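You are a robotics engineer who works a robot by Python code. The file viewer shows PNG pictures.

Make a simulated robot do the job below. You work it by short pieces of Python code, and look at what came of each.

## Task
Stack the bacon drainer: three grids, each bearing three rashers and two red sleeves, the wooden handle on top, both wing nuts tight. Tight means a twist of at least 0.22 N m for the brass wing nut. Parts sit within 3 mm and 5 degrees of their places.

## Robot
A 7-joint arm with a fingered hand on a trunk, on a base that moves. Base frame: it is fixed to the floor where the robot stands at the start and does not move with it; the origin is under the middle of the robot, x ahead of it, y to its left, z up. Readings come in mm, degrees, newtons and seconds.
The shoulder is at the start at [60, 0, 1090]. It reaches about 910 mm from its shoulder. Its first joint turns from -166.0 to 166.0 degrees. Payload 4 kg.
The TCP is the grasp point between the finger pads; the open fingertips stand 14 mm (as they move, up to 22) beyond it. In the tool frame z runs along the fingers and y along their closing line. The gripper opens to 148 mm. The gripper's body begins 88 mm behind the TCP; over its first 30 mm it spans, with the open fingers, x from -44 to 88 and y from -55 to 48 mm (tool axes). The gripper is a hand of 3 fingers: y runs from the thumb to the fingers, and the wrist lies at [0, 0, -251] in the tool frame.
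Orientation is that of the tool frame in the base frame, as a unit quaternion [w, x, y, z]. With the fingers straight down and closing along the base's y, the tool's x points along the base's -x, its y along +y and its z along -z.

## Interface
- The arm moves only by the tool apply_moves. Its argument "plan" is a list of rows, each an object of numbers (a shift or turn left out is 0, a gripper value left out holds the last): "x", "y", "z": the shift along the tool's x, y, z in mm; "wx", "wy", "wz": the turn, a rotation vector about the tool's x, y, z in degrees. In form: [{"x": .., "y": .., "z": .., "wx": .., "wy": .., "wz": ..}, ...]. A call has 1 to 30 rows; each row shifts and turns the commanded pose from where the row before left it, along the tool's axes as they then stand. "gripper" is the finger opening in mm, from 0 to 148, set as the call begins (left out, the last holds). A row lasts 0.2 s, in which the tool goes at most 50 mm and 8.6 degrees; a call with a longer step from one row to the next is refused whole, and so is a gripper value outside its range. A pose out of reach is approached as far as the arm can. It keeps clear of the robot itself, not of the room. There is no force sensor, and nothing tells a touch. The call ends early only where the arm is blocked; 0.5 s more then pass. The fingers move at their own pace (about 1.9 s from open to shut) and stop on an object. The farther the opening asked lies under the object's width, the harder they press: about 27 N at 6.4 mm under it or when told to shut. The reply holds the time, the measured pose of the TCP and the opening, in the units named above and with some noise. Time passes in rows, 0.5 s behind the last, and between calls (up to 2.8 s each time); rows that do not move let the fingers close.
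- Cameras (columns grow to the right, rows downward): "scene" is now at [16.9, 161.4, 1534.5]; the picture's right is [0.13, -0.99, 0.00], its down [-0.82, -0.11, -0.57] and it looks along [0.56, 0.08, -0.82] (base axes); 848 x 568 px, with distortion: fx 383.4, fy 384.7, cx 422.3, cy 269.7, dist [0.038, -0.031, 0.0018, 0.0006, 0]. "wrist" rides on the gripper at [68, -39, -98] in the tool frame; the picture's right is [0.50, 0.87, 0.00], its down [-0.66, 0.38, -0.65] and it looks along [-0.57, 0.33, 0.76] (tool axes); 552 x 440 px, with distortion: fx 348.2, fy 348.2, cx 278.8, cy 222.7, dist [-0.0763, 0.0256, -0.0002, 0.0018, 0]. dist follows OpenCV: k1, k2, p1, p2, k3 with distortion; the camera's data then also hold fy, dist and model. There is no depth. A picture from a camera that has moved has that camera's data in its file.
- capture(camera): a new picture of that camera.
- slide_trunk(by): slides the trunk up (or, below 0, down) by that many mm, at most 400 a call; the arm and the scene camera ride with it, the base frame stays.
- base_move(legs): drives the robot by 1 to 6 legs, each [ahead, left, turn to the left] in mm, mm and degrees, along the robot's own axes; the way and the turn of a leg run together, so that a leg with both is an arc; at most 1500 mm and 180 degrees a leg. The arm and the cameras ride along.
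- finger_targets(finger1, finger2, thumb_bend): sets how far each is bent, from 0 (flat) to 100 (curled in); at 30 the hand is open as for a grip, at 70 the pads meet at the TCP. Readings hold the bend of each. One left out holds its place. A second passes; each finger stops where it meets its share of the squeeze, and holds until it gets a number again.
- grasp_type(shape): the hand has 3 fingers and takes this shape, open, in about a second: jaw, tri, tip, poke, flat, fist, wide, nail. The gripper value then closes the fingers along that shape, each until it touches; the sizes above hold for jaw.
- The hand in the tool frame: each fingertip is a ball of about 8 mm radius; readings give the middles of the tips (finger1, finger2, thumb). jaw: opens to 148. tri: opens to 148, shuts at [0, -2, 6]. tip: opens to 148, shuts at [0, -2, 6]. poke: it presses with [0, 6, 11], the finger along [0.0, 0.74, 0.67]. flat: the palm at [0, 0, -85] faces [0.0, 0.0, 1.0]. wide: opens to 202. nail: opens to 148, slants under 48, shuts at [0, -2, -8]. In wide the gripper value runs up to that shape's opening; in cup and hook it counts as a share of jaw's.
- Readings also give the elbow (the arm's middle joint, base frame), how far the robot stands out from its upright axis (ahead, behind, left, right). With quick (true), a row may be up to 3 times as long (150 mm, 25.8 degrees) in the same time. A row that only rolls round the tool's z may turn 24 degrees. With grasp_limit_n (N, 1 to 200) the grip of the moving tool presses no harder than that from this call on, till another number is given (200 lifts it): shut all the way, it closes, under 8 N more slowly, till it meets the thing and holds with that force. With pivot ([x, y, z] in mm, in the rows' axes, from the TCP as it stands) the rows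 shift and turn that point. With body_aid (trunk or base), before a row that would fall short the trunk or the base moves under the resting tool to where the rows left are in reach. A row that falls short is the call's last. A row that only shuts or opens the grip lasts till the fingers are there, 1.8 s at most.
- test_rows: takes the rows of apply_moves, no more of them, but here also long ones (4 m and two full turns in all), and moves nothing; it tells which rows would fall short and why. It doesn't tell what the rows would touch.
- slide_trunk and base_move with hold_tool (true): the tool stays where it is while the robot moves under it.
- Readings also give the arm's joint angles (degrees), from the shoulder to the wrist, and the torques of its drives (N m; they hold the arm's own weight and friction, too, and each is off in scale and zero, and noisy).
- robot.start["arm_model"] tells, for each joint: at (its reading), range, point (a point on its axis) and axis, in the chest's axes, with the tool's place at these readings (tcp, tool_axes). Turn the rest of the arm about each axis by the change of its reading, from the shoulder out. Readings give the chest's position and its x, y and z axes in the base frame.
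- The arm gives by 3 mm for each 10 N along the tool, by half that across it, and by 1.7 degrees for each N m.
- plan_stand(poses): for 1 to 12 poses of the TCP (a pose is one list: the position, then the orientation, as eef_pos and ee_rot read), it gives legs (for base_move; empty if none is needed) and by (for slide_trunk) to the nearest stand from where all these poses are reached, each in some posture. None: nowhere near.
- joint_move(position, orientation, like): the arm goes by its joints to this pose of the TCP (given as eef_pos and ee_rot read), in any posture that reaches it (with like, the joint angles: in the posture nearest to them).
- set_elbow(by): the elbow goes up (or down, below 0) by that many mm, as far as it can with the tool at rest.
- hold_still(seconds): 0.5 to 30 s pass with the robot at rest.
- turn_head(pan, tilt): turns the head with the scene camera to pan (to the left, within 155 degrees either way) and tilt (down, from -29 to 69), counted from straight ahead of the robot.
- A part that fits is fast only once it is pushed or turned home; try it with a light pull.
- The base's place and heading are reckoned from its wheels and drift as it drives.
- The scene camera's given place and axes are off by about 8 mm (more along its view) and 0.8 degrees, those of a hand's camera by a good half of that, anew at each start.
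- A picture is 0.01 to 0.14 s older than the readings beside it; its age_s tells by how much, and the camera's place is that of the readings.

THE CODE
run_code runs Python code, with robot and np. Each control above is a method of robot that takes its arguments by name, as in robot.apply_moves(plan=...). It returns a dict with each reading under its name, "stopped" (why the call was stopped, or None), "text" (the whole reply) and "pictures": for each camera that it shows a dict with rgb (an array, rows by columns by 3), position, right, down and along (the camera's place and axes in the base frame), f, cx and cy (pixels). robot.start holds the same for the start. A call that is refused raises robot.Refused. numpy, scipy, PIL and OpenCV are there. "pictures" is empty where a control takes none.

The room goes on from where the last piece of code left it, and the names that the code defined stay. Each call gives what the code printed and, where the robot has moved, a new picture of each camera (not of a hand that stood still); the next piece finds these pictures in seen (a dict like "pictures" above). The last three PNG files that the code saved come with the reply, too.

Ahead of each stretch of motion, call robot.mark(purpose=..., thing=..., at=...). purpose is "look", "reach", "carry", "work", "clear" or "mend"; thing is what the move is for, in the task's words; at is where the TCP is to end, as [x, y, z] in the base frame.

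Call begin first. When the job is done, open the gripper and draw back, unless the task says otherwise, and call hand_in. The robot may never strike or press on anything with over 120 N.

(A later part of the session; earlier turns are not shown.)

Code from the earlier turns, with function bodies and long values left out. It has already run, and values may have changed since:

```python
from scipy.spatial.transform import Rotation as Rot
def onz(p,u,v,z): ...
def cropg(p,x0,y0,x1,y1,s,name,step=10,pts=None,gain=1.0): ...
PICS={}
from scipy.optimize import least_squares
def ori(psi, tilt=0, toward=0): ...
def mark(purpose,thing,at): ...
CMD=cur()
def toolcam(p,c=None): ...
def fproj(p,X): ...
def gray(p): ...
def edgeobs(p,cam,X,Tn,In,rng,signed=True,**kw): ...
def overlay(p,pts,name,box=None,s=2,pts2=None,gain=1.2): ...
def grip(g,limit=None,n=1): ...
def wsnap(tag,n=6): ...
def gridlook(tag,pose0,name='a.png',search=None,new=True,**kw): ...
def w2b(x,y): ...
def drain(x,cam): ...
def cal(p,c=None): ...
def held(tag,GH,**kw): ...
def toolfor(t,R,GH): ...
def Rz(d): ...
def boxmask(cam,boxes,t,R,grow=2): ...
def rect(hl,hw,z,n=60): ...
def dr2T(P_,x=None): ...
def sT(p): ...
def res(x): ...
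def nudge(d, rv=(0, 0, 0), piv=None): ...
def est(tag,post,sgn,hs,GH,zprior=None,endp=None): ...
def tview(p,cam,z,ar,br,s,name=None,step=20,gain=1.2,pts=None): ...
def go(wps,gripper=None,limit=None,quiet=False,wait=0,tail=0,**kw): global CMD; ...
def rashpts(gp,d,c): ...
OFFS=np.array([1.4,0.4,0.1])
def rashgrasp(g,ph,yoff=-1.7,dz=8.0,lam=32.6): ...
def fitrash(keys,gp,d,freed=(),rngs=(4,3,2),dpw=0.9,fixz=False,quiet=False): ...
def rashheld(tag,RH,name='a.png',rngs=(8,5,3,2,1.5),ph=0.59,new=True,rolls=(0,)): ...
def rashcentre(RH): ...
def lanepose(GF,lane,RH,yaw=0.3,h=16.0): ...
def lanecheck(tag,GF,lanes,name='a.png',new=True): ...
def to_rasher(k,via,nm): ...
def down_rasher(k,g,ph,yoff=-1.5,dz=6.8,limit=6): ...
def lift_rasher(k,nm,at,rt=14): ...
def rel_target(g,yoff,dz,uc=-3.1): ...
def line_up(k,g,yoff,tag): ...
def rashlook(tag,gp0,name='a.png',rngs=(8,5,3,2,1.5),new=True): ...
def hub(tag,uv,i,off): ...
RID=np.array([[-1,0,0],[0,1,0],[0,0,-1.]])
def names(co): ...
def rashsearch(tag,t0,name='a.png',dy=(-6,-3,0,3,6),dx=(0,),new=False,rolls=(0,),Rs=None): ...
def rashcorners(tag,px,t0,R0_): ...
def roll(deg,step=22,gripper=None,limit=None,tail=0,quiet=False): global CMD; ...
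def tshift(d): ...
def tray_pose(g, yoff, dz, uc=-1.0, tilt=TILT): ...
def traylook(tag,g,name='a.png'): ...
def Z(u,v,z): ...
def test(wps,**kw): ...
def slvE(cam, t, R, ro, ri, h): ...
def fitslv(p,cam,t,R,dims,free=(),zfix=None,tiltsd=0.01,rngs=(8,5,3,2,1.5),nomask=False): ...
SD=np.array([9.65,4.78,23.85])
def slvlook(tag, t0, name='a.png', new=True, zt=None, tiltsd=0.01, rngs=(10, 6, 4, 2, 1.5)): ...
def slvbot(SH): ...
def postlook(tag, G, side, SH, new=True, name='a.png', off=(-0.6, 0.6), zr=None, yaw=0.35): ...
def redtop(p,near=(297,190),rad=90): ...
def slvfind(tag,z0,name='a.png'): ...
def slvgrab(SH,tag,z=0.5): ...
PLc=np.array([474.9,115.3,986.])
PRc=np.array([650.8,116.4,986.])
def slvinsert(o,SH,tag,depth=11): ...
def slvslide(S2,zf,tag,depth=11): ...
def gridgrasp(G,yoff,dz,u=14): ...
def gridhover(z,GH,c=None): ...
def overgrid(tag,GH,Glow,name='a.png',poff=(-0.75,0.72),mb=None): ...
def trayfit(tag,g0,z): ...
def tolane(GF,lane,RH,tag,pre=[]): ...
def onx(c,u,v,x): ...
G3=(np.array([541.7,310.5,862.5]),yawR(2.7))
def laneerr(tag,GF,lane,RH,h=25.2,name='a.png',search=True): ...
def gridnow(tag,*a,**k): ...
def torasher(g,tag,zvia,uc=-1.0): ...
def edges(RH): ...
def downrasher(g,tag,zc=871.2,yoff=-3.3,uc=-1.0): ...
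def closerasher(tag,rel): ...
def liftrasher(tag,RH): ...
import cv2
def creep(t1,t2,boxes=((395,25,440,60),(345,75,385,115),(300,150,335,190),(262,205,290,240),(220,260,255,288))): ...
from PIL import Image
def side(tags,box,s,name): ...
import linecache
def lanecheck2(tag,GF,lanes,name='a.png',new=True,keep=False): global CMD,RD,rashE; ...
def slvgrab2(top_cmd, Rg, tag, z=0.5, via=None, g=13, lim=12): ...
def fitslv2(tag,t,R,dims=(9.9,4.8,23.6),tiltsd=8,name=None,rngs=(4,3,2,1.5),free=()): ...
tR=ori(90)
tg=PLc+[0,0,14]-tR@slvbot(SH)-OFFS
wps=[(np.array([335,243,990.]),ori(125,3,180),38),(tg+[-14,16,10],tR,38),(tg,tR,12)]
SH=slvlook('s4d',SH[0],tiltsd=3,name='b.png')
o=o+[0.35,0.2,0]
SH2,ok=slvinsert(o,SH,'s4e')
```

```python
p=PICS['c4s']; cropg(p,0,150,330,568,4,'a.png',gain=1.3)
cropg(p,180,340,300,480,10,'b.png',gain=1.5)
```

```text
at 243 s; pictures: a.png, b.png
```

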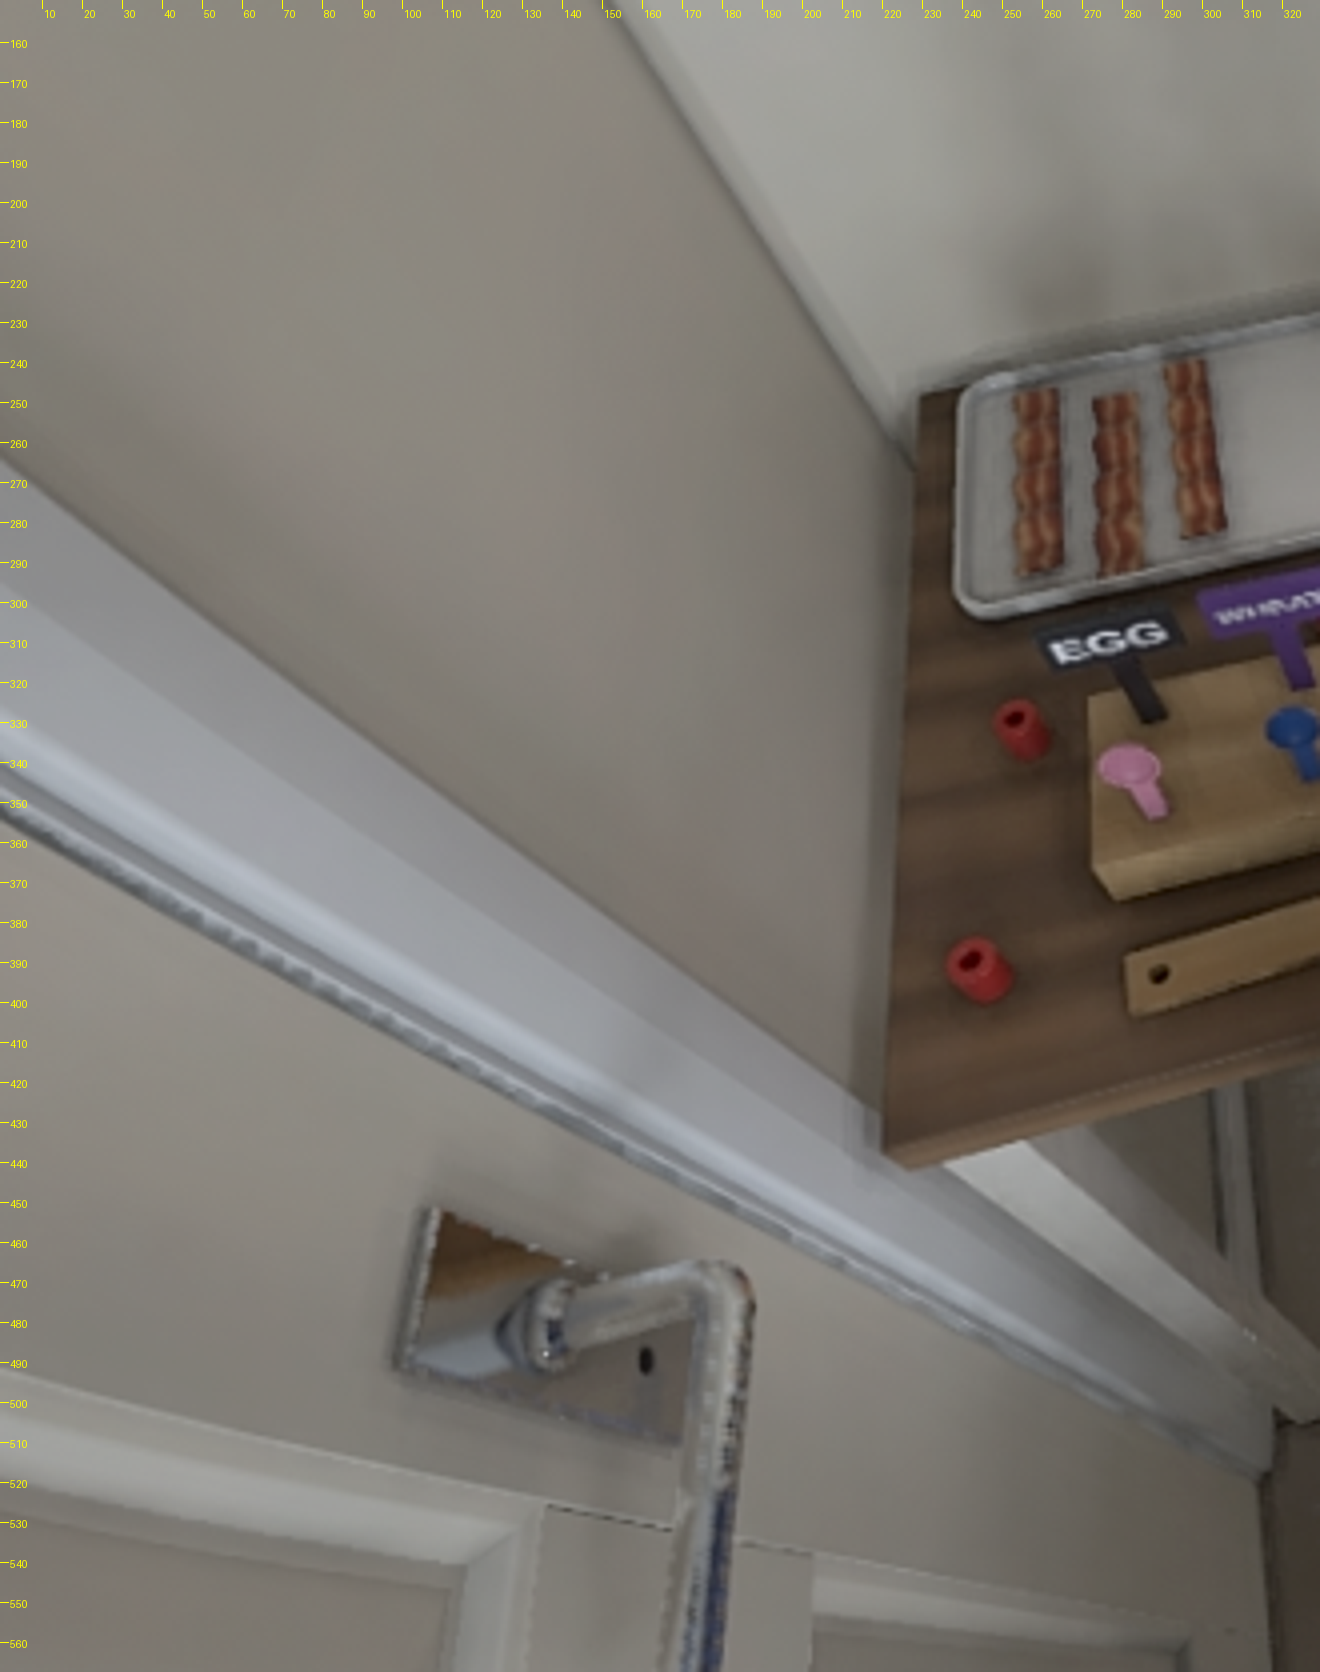

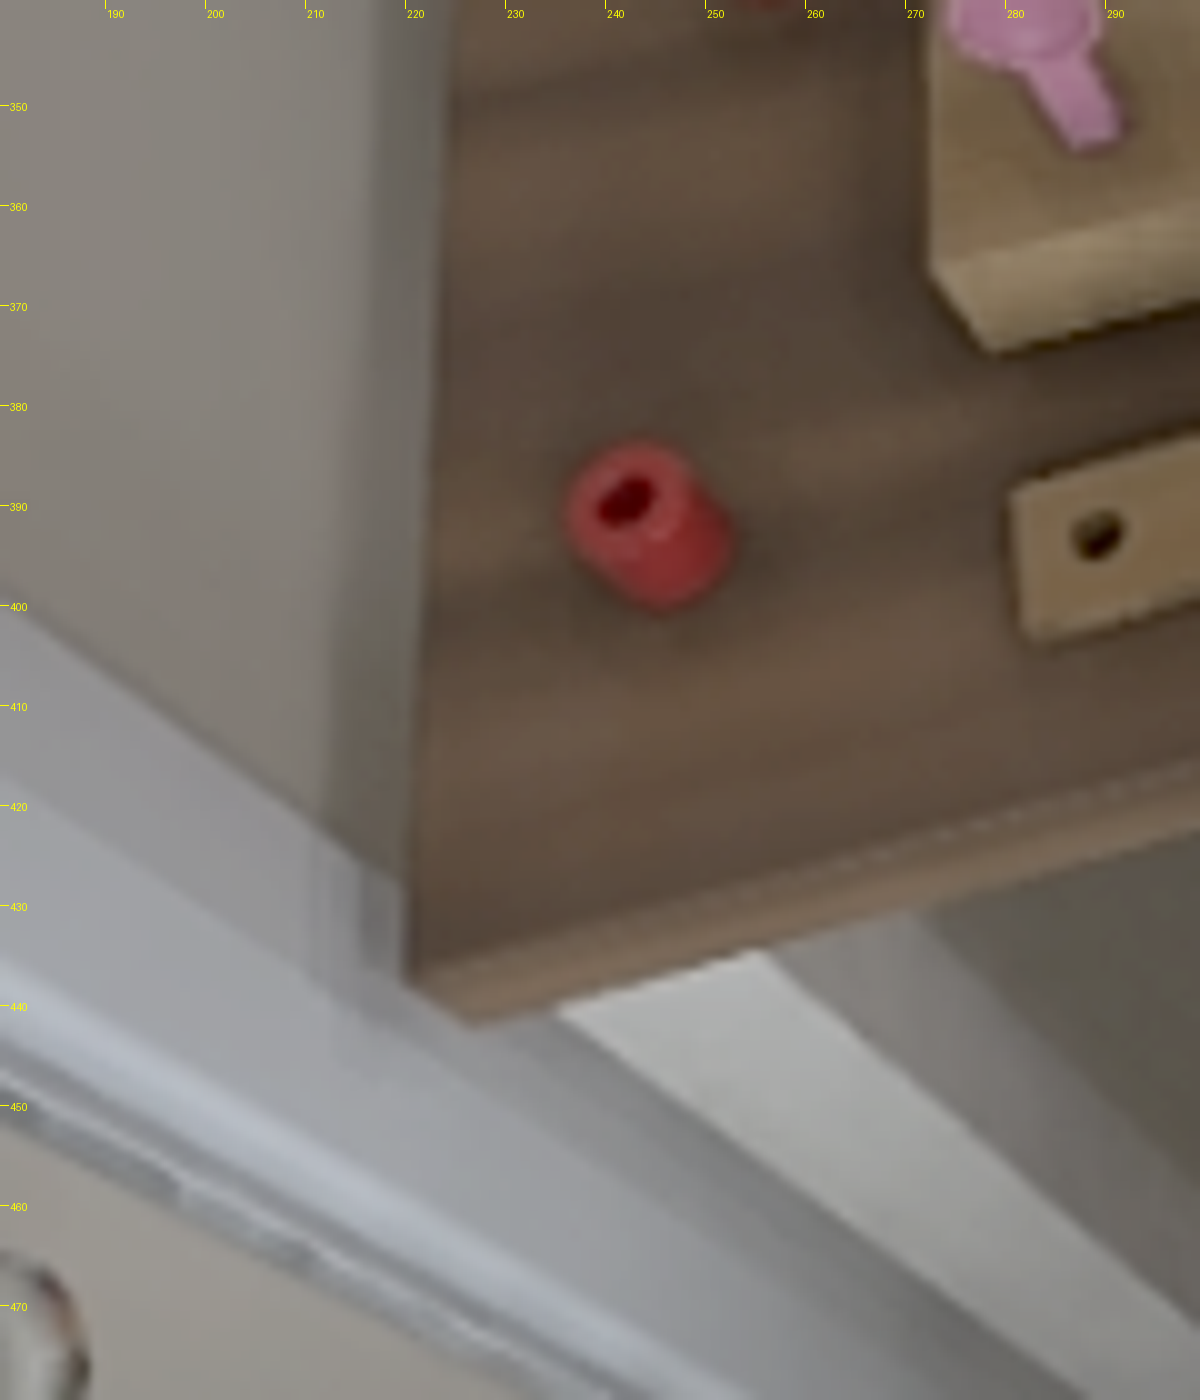

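```python
scn=sT(PICS['c4s']); C=scn['position']; print(C)
def ray(u,v): d=onz(scn,u,v,0)-C; return d/np.linalg.norm(d)
def onb(u,v,b): d=ray(u,v); return C+d*(b-C[1])/d[1]
def ona(u,v,a): d=ray(u,v); return C+d*(a-C[0])/d[0]
print('table corners',onz(scn,229.3,248,860),onz(scn,219.7,437.5,860))
for b in(447,460): print('room corner',onb(155,150,b),onb(226,265,b))
print('floor/wall',onz(scn,318,505,0),onz(scn,315,518,0),onz(scn,317,560,0),onz(scn,308,440,0),onz(scn,314,440,0))
for a in(-10,-25,-40): print(a,'frame far edge',ona(0,264,a),ona(211,422,a),'near',ona(0,335,a),'handle',ona(136,482,a),ona(178,470,a+55))
for nm,u,v,z in [('s2 top',242.2,389.6,883.5),('s5 top',253.5,329,883.5),('s4 (wrist 206.5,221.3)',333.5,303,865),('hole L',289.3,392.9,870),('block BL',271.5,323.5,897),('block FL',272.5,366,897),('EGG tl',257.5,307.5,987),('EGG bl',262.5,317.5,962),('EGG foot',288,329.5,897),('pink foot',288.5,353.5,897),('pink top',281.5,335.5,965)]: print(nm,onz(scn,u,v,z))
```

```text
[ 270.8  -251.38 1540.  ]
Traceback (most recent call last):
  File "code183", line 5, in <module>
    print('table corners',onz(scn,229.3,248,860),onz(scn,219.7,437.5,860))
                          ~~~^^^^^^^^^^^^^^^^^^^
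  File "code2", line 10, in onz
    o,d=ray(p,u,v); return o+d*(z-o[2])/d[2]
        ~~~^^^^^^^
TypeError: ray() takes 2 positional arguments but 3 were given
at 243 s; pictures: none, as the robot has not moved
```

```python
ks=[k for k in linecache.cache if k.startswith('code')]; ks.sort(key=lambda k:int(k[4:]))
import ast
def restore(name,before):
    last=None
    for k in ks:
        if int(k[4:])>=before: break
        s=''.join(linecache.cache[k][2])
        try: tr=ast.parse(s)
        except Exception: continue
        for nd in tr.body:
            if isinstance(nd,ast.FunctionDef) and nd.name==name: last=(k,ast.get_source_segment(s,nd))
    print(last); exec(last[1],globals())
restore('ray',183)
import types
def users(name):
    out=[]
    for k,f in list(globals().items()):
        if isinstance(f,types.FunctionType) and f.__code__.co_filename.startswith('code'):
            def names(c): 
                s=set(c.co_names)
                for x in c.co_consts:
                    if isinstance(x,types.CodeType): s|=names(x)
                return s
            if name in names(f.__code__): out.append(k)
    return out
print('C',users('C'),'side',users('side'),'creep',users('creep'),'src',users('src'),'m',users('m'),'top',users('top'))
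Cs=scn['position']
def onb(u,v,b): d=onz(scn,u,v,0)-Cs; return Cs+d*(b-Cs[1])/d[1]
def ona(u,v,a): d=onz(scn,u,v,0)-Cs; return Cs+d*(a-Cs[0])/d[0]
print('table corners',onz(scn,229.3,248,860),onz(scn,219.7,437.5,860))
for b in(447,460): print('room corner',onb(155,150,b),onb(226,265,b))
print('floor/wall',onz(scn,318,505,0),onz(scn,315,518,0),onz(scn,317,560,0),onz(scn,308,440,0),onz(scn,314,440,0))
for a in(-10,-25,-40): print(a,'frame far edge',ona(0,264,a),ona(211,422,a),'near',ona(0,335,a),'handle',ona(136,482,a),ona(178,470,a+55))
for nm,u,v,z in [('s2 top',242.2,389.6,883.5),('s5 top',253.5,329,883.5),('hole L',289.3,392.9,870),('block BL',271.5,323.5,897),('block FL',272.5,366,897),('EGG tl',257.5,307.5,987),('EGG bl',262.5,317.5,962),('EGG foot',288,329.5,897),('MILK foot',361.5,313,897),('pink foot',288.5,353.5,897),('pink top',281.5,335.5,965)]: print(nm,onz(scn,u,v,z))
```

```text
('code2', "def ray(p,u,v):\n    x=cv2.undistortPointsIter(np.array([[[u,v]]],float),K(p),np.array(p['dist'],float),None,None,(3,50,1e-9))[0,0]\n    d=Rc(p)@np.array([x[0],x[1],1]); return np.array(p['position'],float),d/np.linalg.norm(d)")
C ['onb', 'ona'] side [] creep [] src [] m [] top []
table corners [ -6.26 443.08 860.  ] [ -7.12  10.42 860.  ]
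room corner [ -31.43  447.   1127.54] [-35.93 447.   801.78]
room corner [ -37.05  460.   1119.86] [-41.64 460.   788.04]
floor/wall [-24.14  23.01   0.  ] [-37.64 -11.76   0.  ] [ -42.66 -126.52    0.  ] [-39.47 242.47   0.  ] [-17.78 236.37   0.  ]
-10 frame far edge [ -10.     30.27 1296.53] [-10.    28.   889.23] near [ -10.    -23.59 1272.58] handle [ -10.    -92.02 1064.28] [  45.    -99.32 1087.54]
-25 frame far edge [ -25.     45.32 1283.52] [-25.    42.93 854.47] near [ -25.    -11.43 1258.3 ] handle [ -25.    -83.51 1038.86] [  30.    -89.22 1057.49]
-40 frame far edge [ -40.     60.36 1270.52] [-40.    57.85 819.7 ] near [ -40.      0.74 1244.01] handle [ -40.    -75.   1013.45] [  15.    -79.12 1027.43]
s2 top [ 35.88  72.91 883.5 ]
s5 top [ 54.77 190.48 883.5 ]
hole L [110.68  50.97 870.  ]
block BL [ 92.09 184.43 897.  ]
block FL [ 91.3   95.84 897.  ]
EGG tl [ 95.39 161.5  987.  ]
EGG bl [ 95.58 156.77 962.  ]
EGG foot [121.55 162.78 897.  ]
MILK foot [261.26 161.41 897.  ]
pink foot [119.75 112.56 897.  ]
pink top [126.31 110.36 965.  ]
at 243 s; pictures: none, as the robot has not moved
```

```python
S2=np.array([35.,74.,883.5])
mark('clear','red sleeve',(465,60,985))
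wps1=[(CMD[0]+[0,0,32],CMD[1],14),(CMD[0]+[-12,-52,48],CMD[1],28)]
wps2=[(np.array([330,42,985.]),ori(58),44),(np.array([130,48,960.]),ori(10,3,-90),44),(S2+[14,-6,44],ori(0,4,-90),30),(S2+[2,0,28]-OFFS,ori(0,4,-90),14)]
test(wps1+wps2)
go(wps1,gripper=40,wait=1,quiet=True,blend=15)
p=wsnap('s4g')
mark('reach','red sleeve',S2)
go(wps2,tail=1)
p=wsnap('s2a'); SH=slvfind('s2a',28)
Image.fromarray(PICS['s4g']['rgb']).resize((1104,880),Image.LANCZOS).save('b.png')
```

```text
21 every row is in reach
t 250.0 T [ 34.56  74.46 911.3 ] psi 0.24 zax [-0.069, -0.0023, -0.9976] gap 39.8 stop None
   q [-42.4, 29.8, 10.9, 105.7, -4.1, 41.9, -35.5] tq [0.45, -16.4, 1.66, -5.5, 0.04, -0.09, -0.02] elbow [ 262.07  -67.76 1363.2 ] tips [[24.3, 13.7, 5.4], [-24.3, 14.1, 6.3], [-0.4, -28.1, 5.9]]
   rows 18 camTCP [ 33.89  74.21 911.15] err [-1.71  0.61 -0.25] rot err [-0.17  0.07 -0.13]
sleeve top in tool [ 2.   -0.46 27.65] bottom [ 2.   -2.12 51.44] {'n': 94, 'med': 0.28, 'sd': array([0.12, 0.09, 0.25, 0.01, 0.01])}
at 250 s; pictures: scene, wrist, a.png, b.png
```

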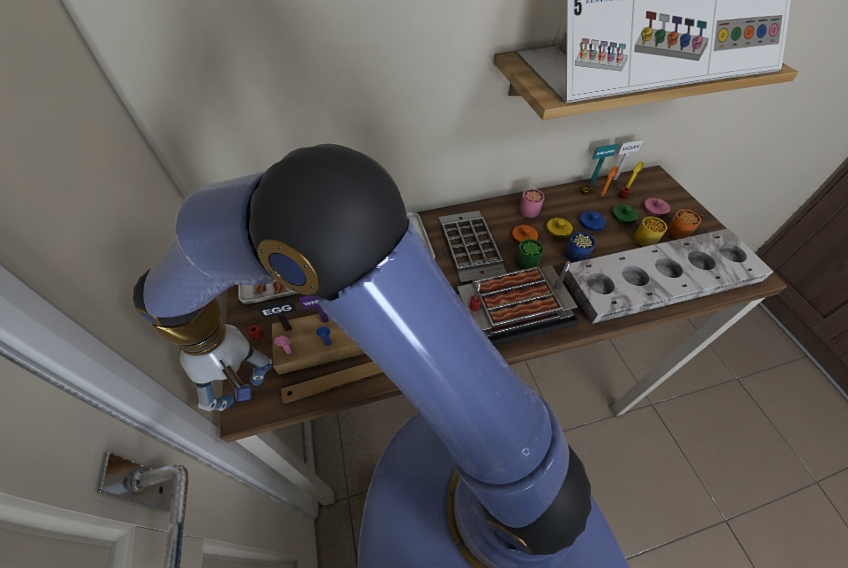

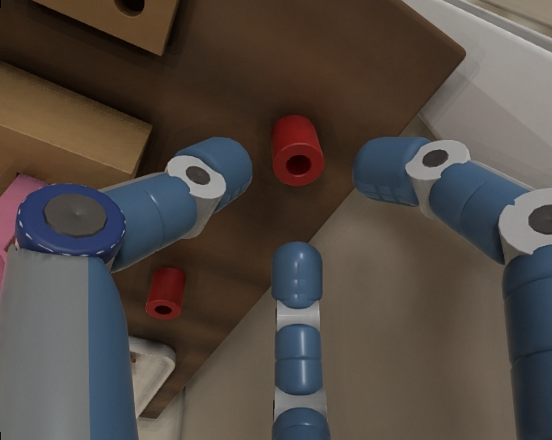

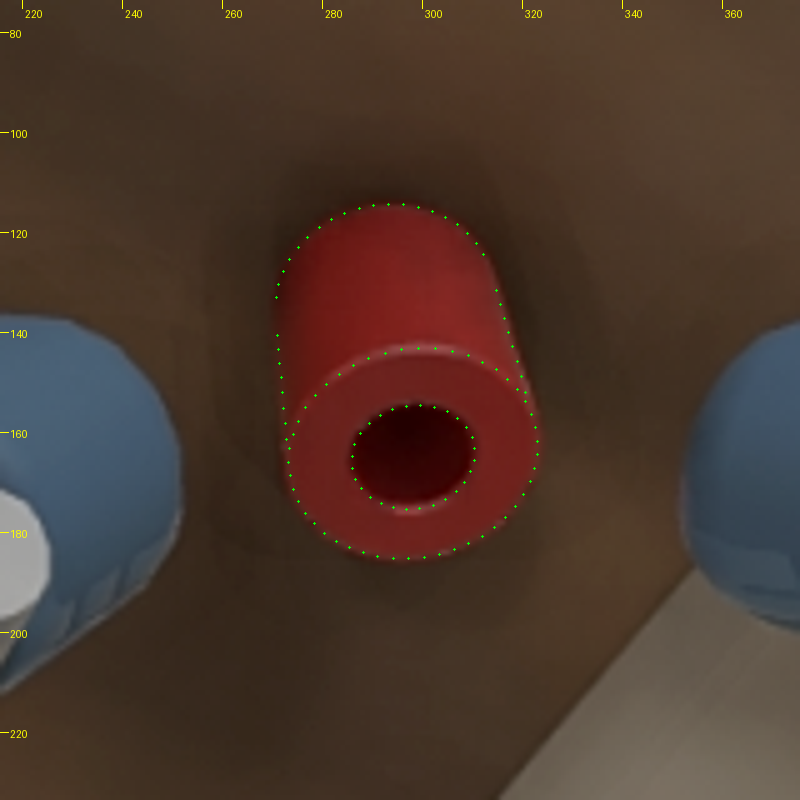

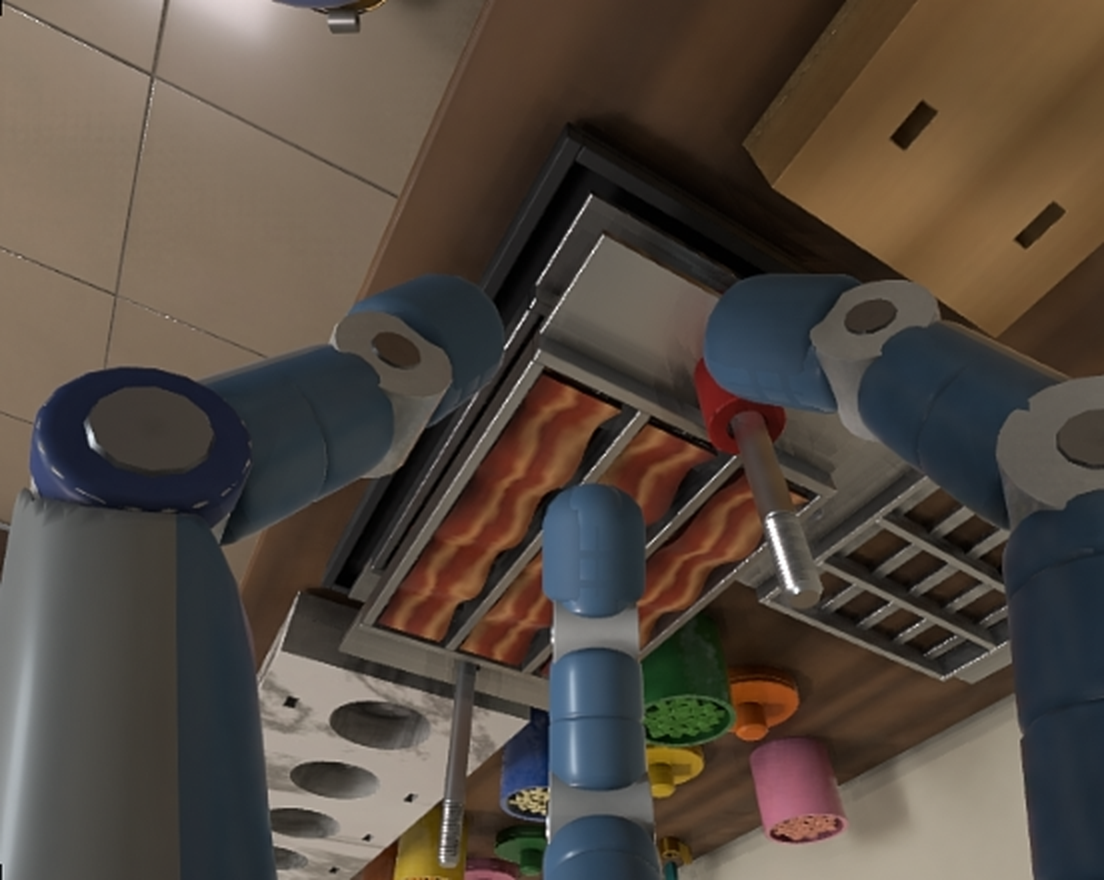

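```python
p=PICS['s2a']; cam=cal(p)
t1,R1,dm,info=fitslv(p,cam,onz(cam,164,309,883.5),np.eye(3),SD,zfix=lambda t,R,d:(t[2]-883.6)/0.3,rngs=(6,4,2,1.5),nomask=True); print('s5',t1,info['n'],info['med']); S5=t1
print('handle hole',onz(cam,128,2,870),'corner',onz(cam,160,53,870),'block FL top',onz(cam,137,180,897),'bottom',onz(cam,152,124,860))
top=CMD[0]+CMD[1]@SH[0]; b=top-CMD[1]@np.array([-0.6,0.8,0.3])
go([(b+[0.5,0,14],CMD[1],10),(b,CMD[1],8)],blend=12,quiet=True)
grip(13,12)
SH=slvlook('s2b',(-0.8,0.8,0),tiltsd=3)
```

```text
s5 [ 48.74 191.27 882.46] 87 0.14
handle hole [106.53  52.06 870.  ] corner [ 92.82  62.24 870.  ] block FL top [ 84.77  96.08 897.  ] bottom [ 87.63  95.1  860.  ]
t 252.6 T [ 34.96  71.85 881.9 ] psi 0.24 zax [-0.0707, -0.0, -0.9975] gap 20.2 stop None
   q [-43.0, 32.8, 10.4, 107.0, -4.9, 37.6, -34.7] tq [0.44, -16.26, 1.66, -5.51, 0.04, -0.06, -0.02] elbow [ 252.33  -58.93 1354.6 ] tips [[13.5, 7.2, 3.8], [-13.0, 7.4, 3.5], [0.2, -14.6, 5.0]]
   camTCP [ 34.69  71.89 880.83] err [-0.26  0.89 -3.2 ] rot err [-0.17  0.06 -0.21]
sleeve top in tool [-0.76  1.59 -2.44] bottom [-1.34  1.12 21.4 ] {'n': 68, 'med': 0.22, 'sd': array([0.15, 0.12, 0.2 , 0.32, 0.25])}
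at 253 s; pictures: scene, wrist, a.png
```

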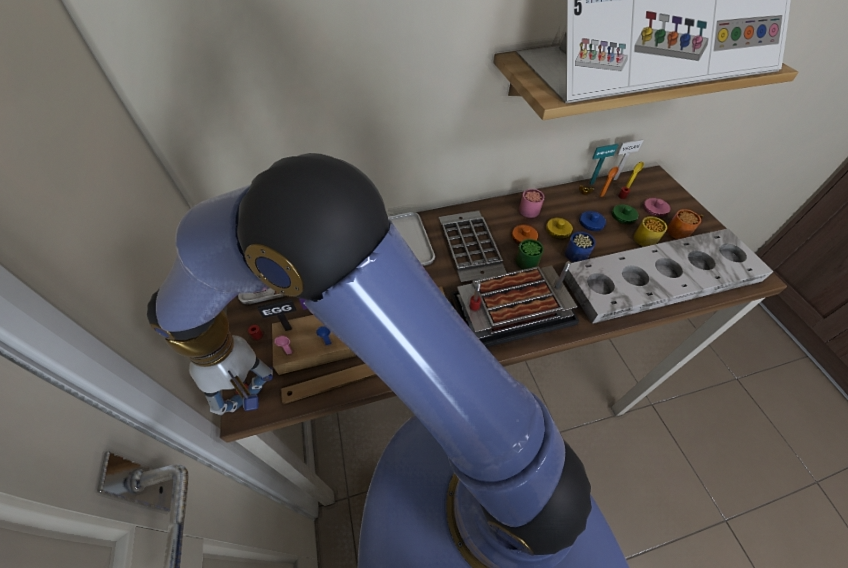

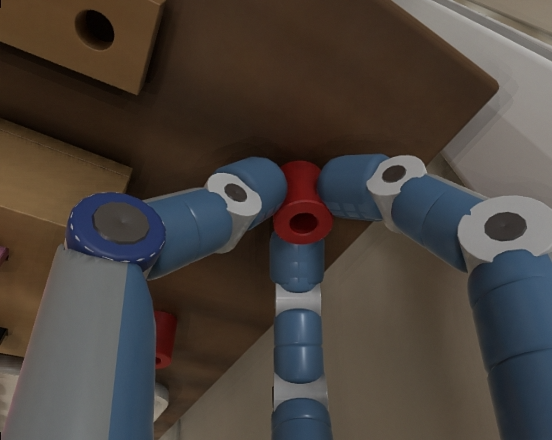

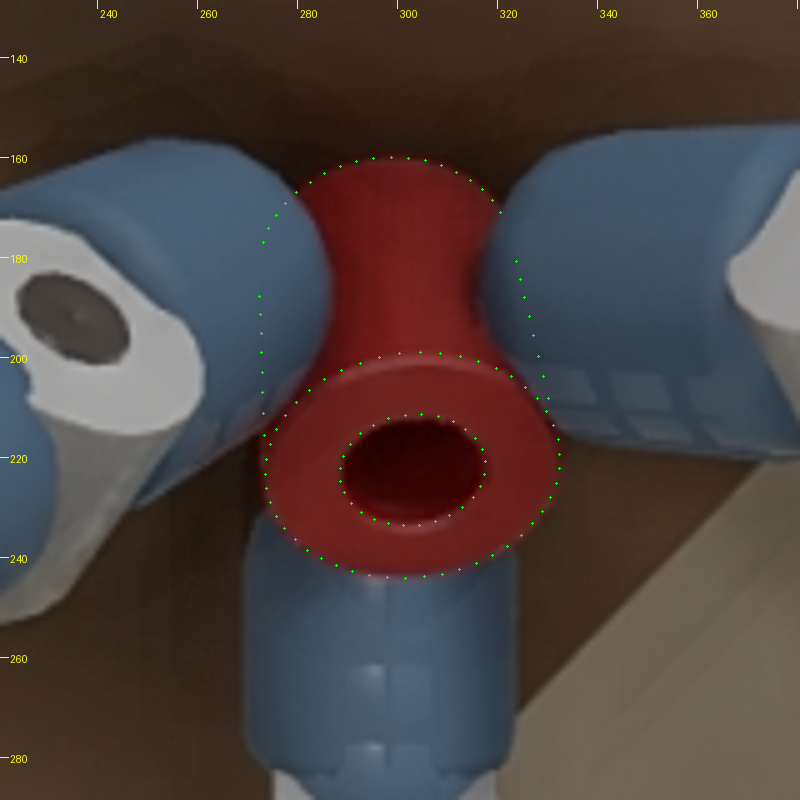

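```python
tR=ori(90); tg=PRc+[0,-1,14]-tR@slvbot(SH)-OFFS
mark('carry','red sleeve',(PRc[0],PRc[1],935))
wps=[(CMD[0]+[4,-3,40],CMD[1],18),(np.array([130,46,985.]),ori(10,2,-90),40),(np.array([420,60,1032.]),ori(62),46),(tg+[-22,-6,10],tR,42),(tg,tR,12)]
test(wps)
go(wps,tail=1)
SH=slvlook('s2c',SH[0],tiltsd=3,name='b.png')
o=postlook('s2c',(563.0,115.3,910.2),1,SH,new=False,off=(0.2,-0.4))
```

```text
21 every row is in reach
t 257.3 T [ 647.41  112.93 1022.6 ] psi 89.74 zax [0.0028, -0.0004, -1.0] gap 19.9 stop None
   q [7.8, 15.3, -33.9, 108.1, 9.7, 59.4, -46.3] tq [0.05, -11.79, -0.96, -6.54, -0.1, -0.04, 0.0] elbow [ 438.8  -101.58 1405.6 ] tips [[13.2, 7.6, 4.0], [-12.9, 7.9, 3.8], [-0.2, -13.3, 4.5]]
   rows 22 camTCP [ 648.47  111.32 1020.18] err [ 0.41 -2.56 -1.12] rot err [-0.06 -0.11  0.24]
sleeve top in tool [-1.55  2.97 -2.04] bottom [-1.81  1.83 21.78] {'n': 89, 'med': 0.24, 'sd': array([0.13, 0.1 , 0.18, 0.24, 0.21])}
grid [561.06 114.53 908.85] n 113 post-hole [ 0.41 -0.67] n 51 | post top - sleeve bottom [ -0.85   1.42 -13.76]
at 257 s; pictures: scene, wrist, b.png, a.png
```

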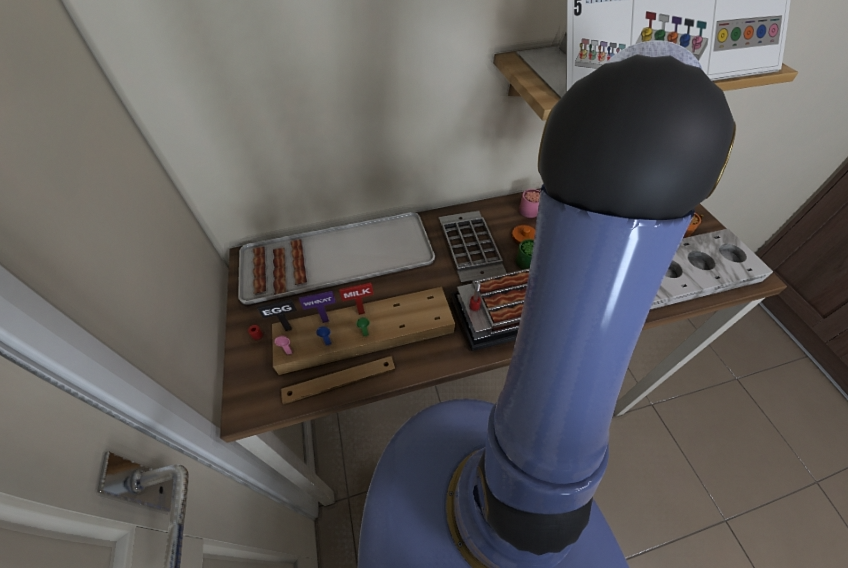

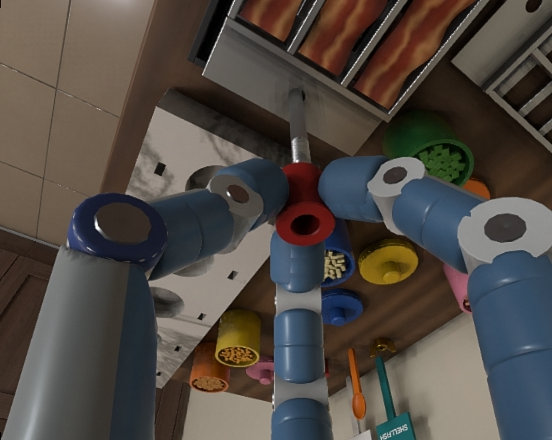

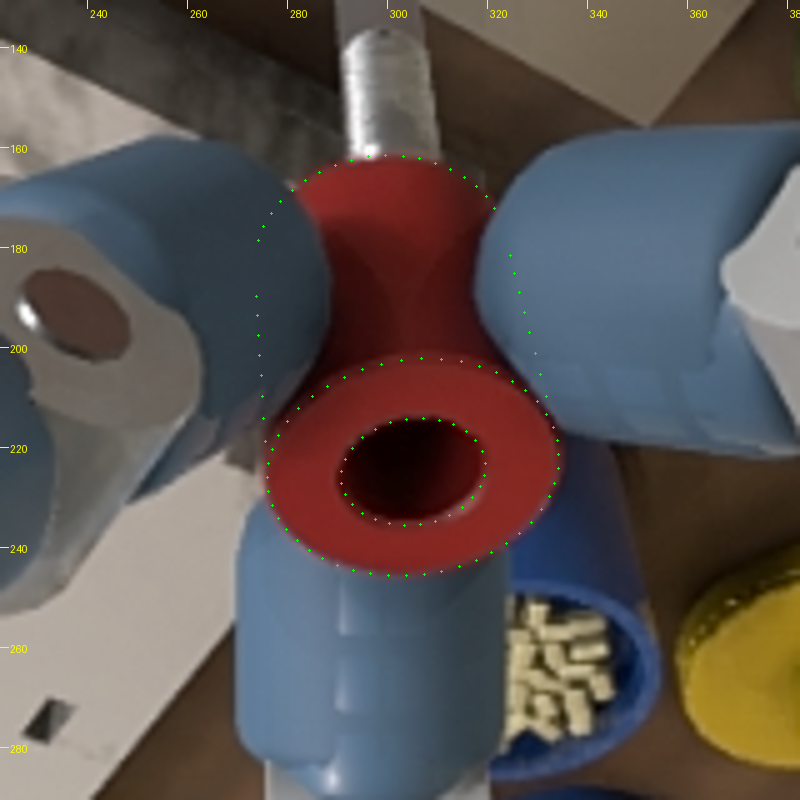

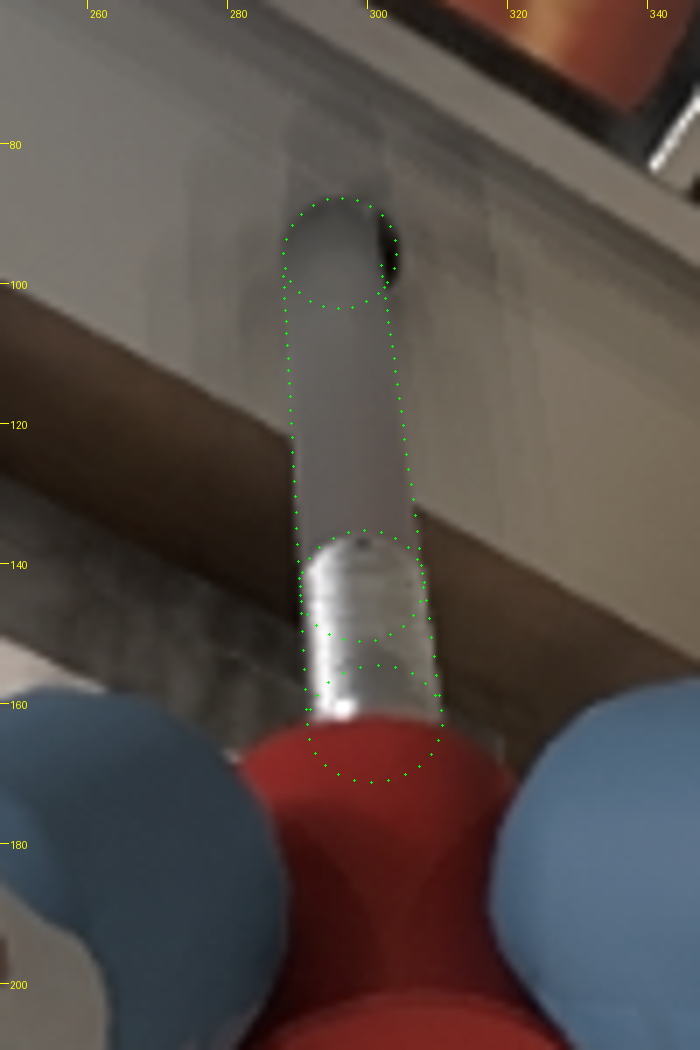

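```python
def slvinsert2(o,SH,tag,rv,depth=11):
    pv=slvbot(SH)
    go([(*nudge((o[0],o[1],o[2]+3),rv,pv),6),(*nudge((o[0],o[1],o[2]-depth),rv,pv),4)],blend=8,tail=1)
    S2=slvlook(tag,SH[0],tiltsd=3); ch=np.linalg.norm(slvbot(S2)-slvbot(SH)); print('change in grip %.2f'%ch, 'z lag %.1f'%(PICS[tag]['tp'][0][2]-CMD[0][2]))
    return S2,(ch<2 and PICS[tag]['tp'][0][2]-CMD[0][2]<2.5)
SH2,ok=slvinsert2(o+[0.15,0.1,0],SH,'s2d',(2.5,0,0))
if ok: slvslide(SH2,910.2,'s2e')
```

```text
t 258.8 T [646.49 114.44 997.3 ] psi 90.06 zax [0.0019, 0.044, -0.999] gap 20.0 stop None
   q [9.1, 16.0, -32.9, 112.4, 12.8, 52.8, -48.8] tq [-0.41, -11.84, 0.17, -5.76, 0.49, 0.13, -0.02] elbow [ 440.37  -92.47 1405.6 ] tips [[12.0, 8.8, 4.1], [-13.9, 6.9, 4.1], [-0.2, -13.3, 4.5]]
   rows 7 camTCP [646.97 113.35 995.97] err [-0.39 -1.09 -0.47] rot err [ 0.02 -0.12 -0.04]
sleeve top in tool [-2.08  2.71 -2.15] bottom [-2.17  1.58 21.67] {'n': 85, 'med': 0.28, 'sd': array([0.13, 0.1 , 0.18, 0.29, 0.22])}
change in grip 0.45 z lag -0.5
t 260.6 T [646.23 114.62 935.7 ] psi 90.06 zax [0.0047, 0.0436, -0.999] gap 21.2 stop None
   q [12.2, 22.3, -29.8, 116.5, 18.2, 43.3, -53.5] tq [-0.89, -12.94, 0.43, -5.09, 0.55, 0.16, -0.01] elbow [ 451.28  -61.68 1393.  ] tips [[11.8, 6.7, 3.6], [-13.9, 6.9, 4.1], [-0.2, -13.3, 4.5]]
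   rows 8 camTCP [646.62 113.39 933.84] err [-0.74 -1.05 -0.2 ] rot err [ 0.15 -0.1  -0.  ]
sleeve top in tool [-2.5   2.47 -2.51] bottom [-2.68  0.95 21.29] {'n': 75, 'med': 0.3, 'sd': array([0.15, 0.11, 0.22, 0.35, 0.23])}
grid (command frame) [563.62 116.85 909.96] yaw 0.44 {'med': 0.21843458420254502, 'n': 85, 'sd': array([0.09, 0.09, 0.14, 0.09, 0.11, 0.07])}
sleeve bottom above flange 2.890642103241589
at 261 s; pictures: scene, wrist, a.png
```

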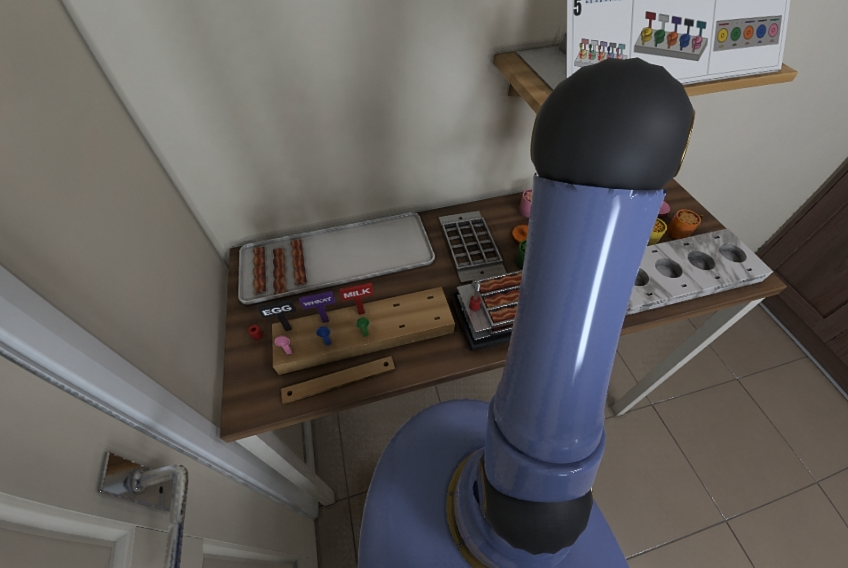

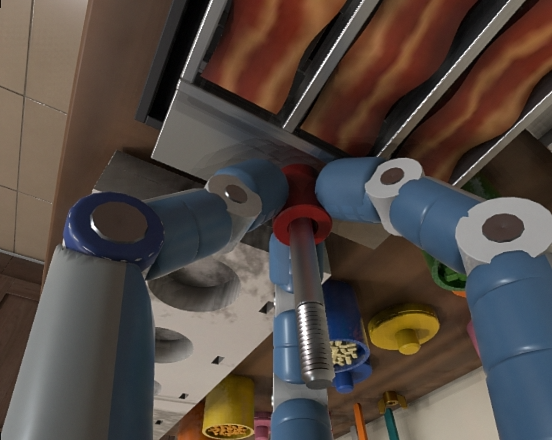

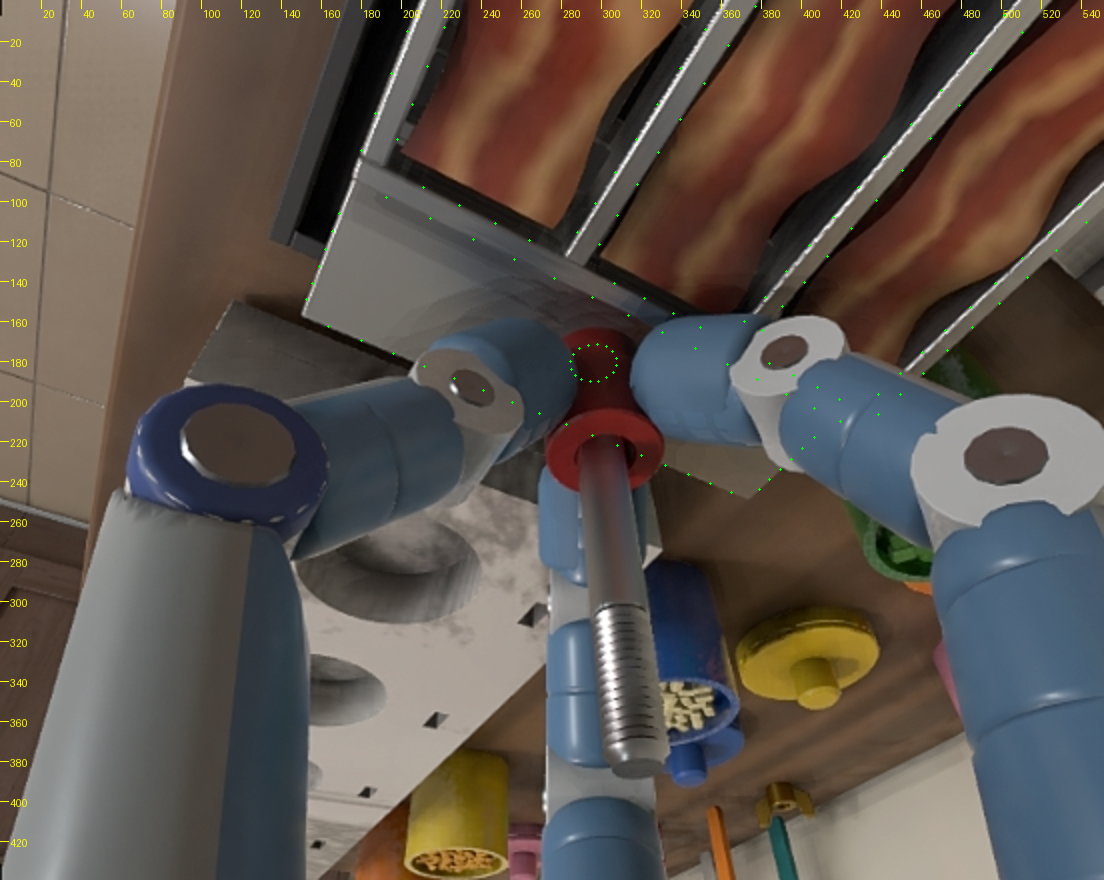

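```python
mark('clear','red sleeve',(602,141,975))
go([(CMD[0]+[0,0,30],CMD[1],14),(CMD[0]+[-45,26,40],ori(90),25)],gripper=48.6,wait=1,quiet=True,blend=15)
p=wsnap('s2f'); Image.fromarray(p['rgb']).resize((1104,880),Image.LANCZOS).save('b.png')
tg,tR=gridgrasp(G3,-12.3,13.2); print(tg)
mark('reach','grid',tg)
go([(np.array([565,225,965.]),ori(45),30),(tg+[0,-6,36],tR,25),(tg+[0,0,22],tR,12)],tail=1)
p=wsnap('g3a'); p['tp_meas']=p['tp']; p['tp']=(CMD[0]+OFFS,p['tp'][1])
G3m=gridlook('g3a',G3,search=dict(dx=np.arange(-6,6.1,2),dy=np.arange(-6,6.1,1.5),dz=(-2,0,2,4),dyaw=(-1.5,0,1.5)),new=False,rngs=(4,3,2,1.5),prior=np.array([3,3,3,.3,.3,2]))
```

```text
[528.67 324.66 875.6 ]
t 266.7 T [528.98 326.13 896.3 ] psi 2.56 zax [0.0053, -0.0049, -1.0] gap 49.3 stop None
   q [8.9, 45.6, -6.4, 79.1, 5.3, 55.9, -104.0] tq [0.54, -19.62, -0.23, -6.82, 0.03, -0.08, 0.01] elbow [ 449.27   49.58 1299.9 ] tips [[28.1, 15.3, 5.5], [-28.0, 15.7, 5.7], [0.2, -31.7, 6.1]]
   rows 15 camTCP [529.87 324.75 894.98] err [ 1.2   0.09 -2.62] rot err [-0.29 -0.11 -0.04]
grid [538.88 310.92 864.19] yaw 2.61 up [0.0, -0.001, 1.0] {'med': 0.16482966801430518, 'n': 165, 'sd': array([0.02, 0.07, 0.06, 0.07, 0.09, 0.04])}
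  tips in grid frame [[-14.3, 24.8, 28.1], [41.8, 25.1, 27.6], [13.5, -22.3, 27.5]]
  grid in tool [13.54 -9.4  33.59] axis [-1.0, 0.0023, -0.0061] up [0.0061, -0.0023, -1.0]
at 267 s; pictures: scene, wrist, b.png, a.png
```

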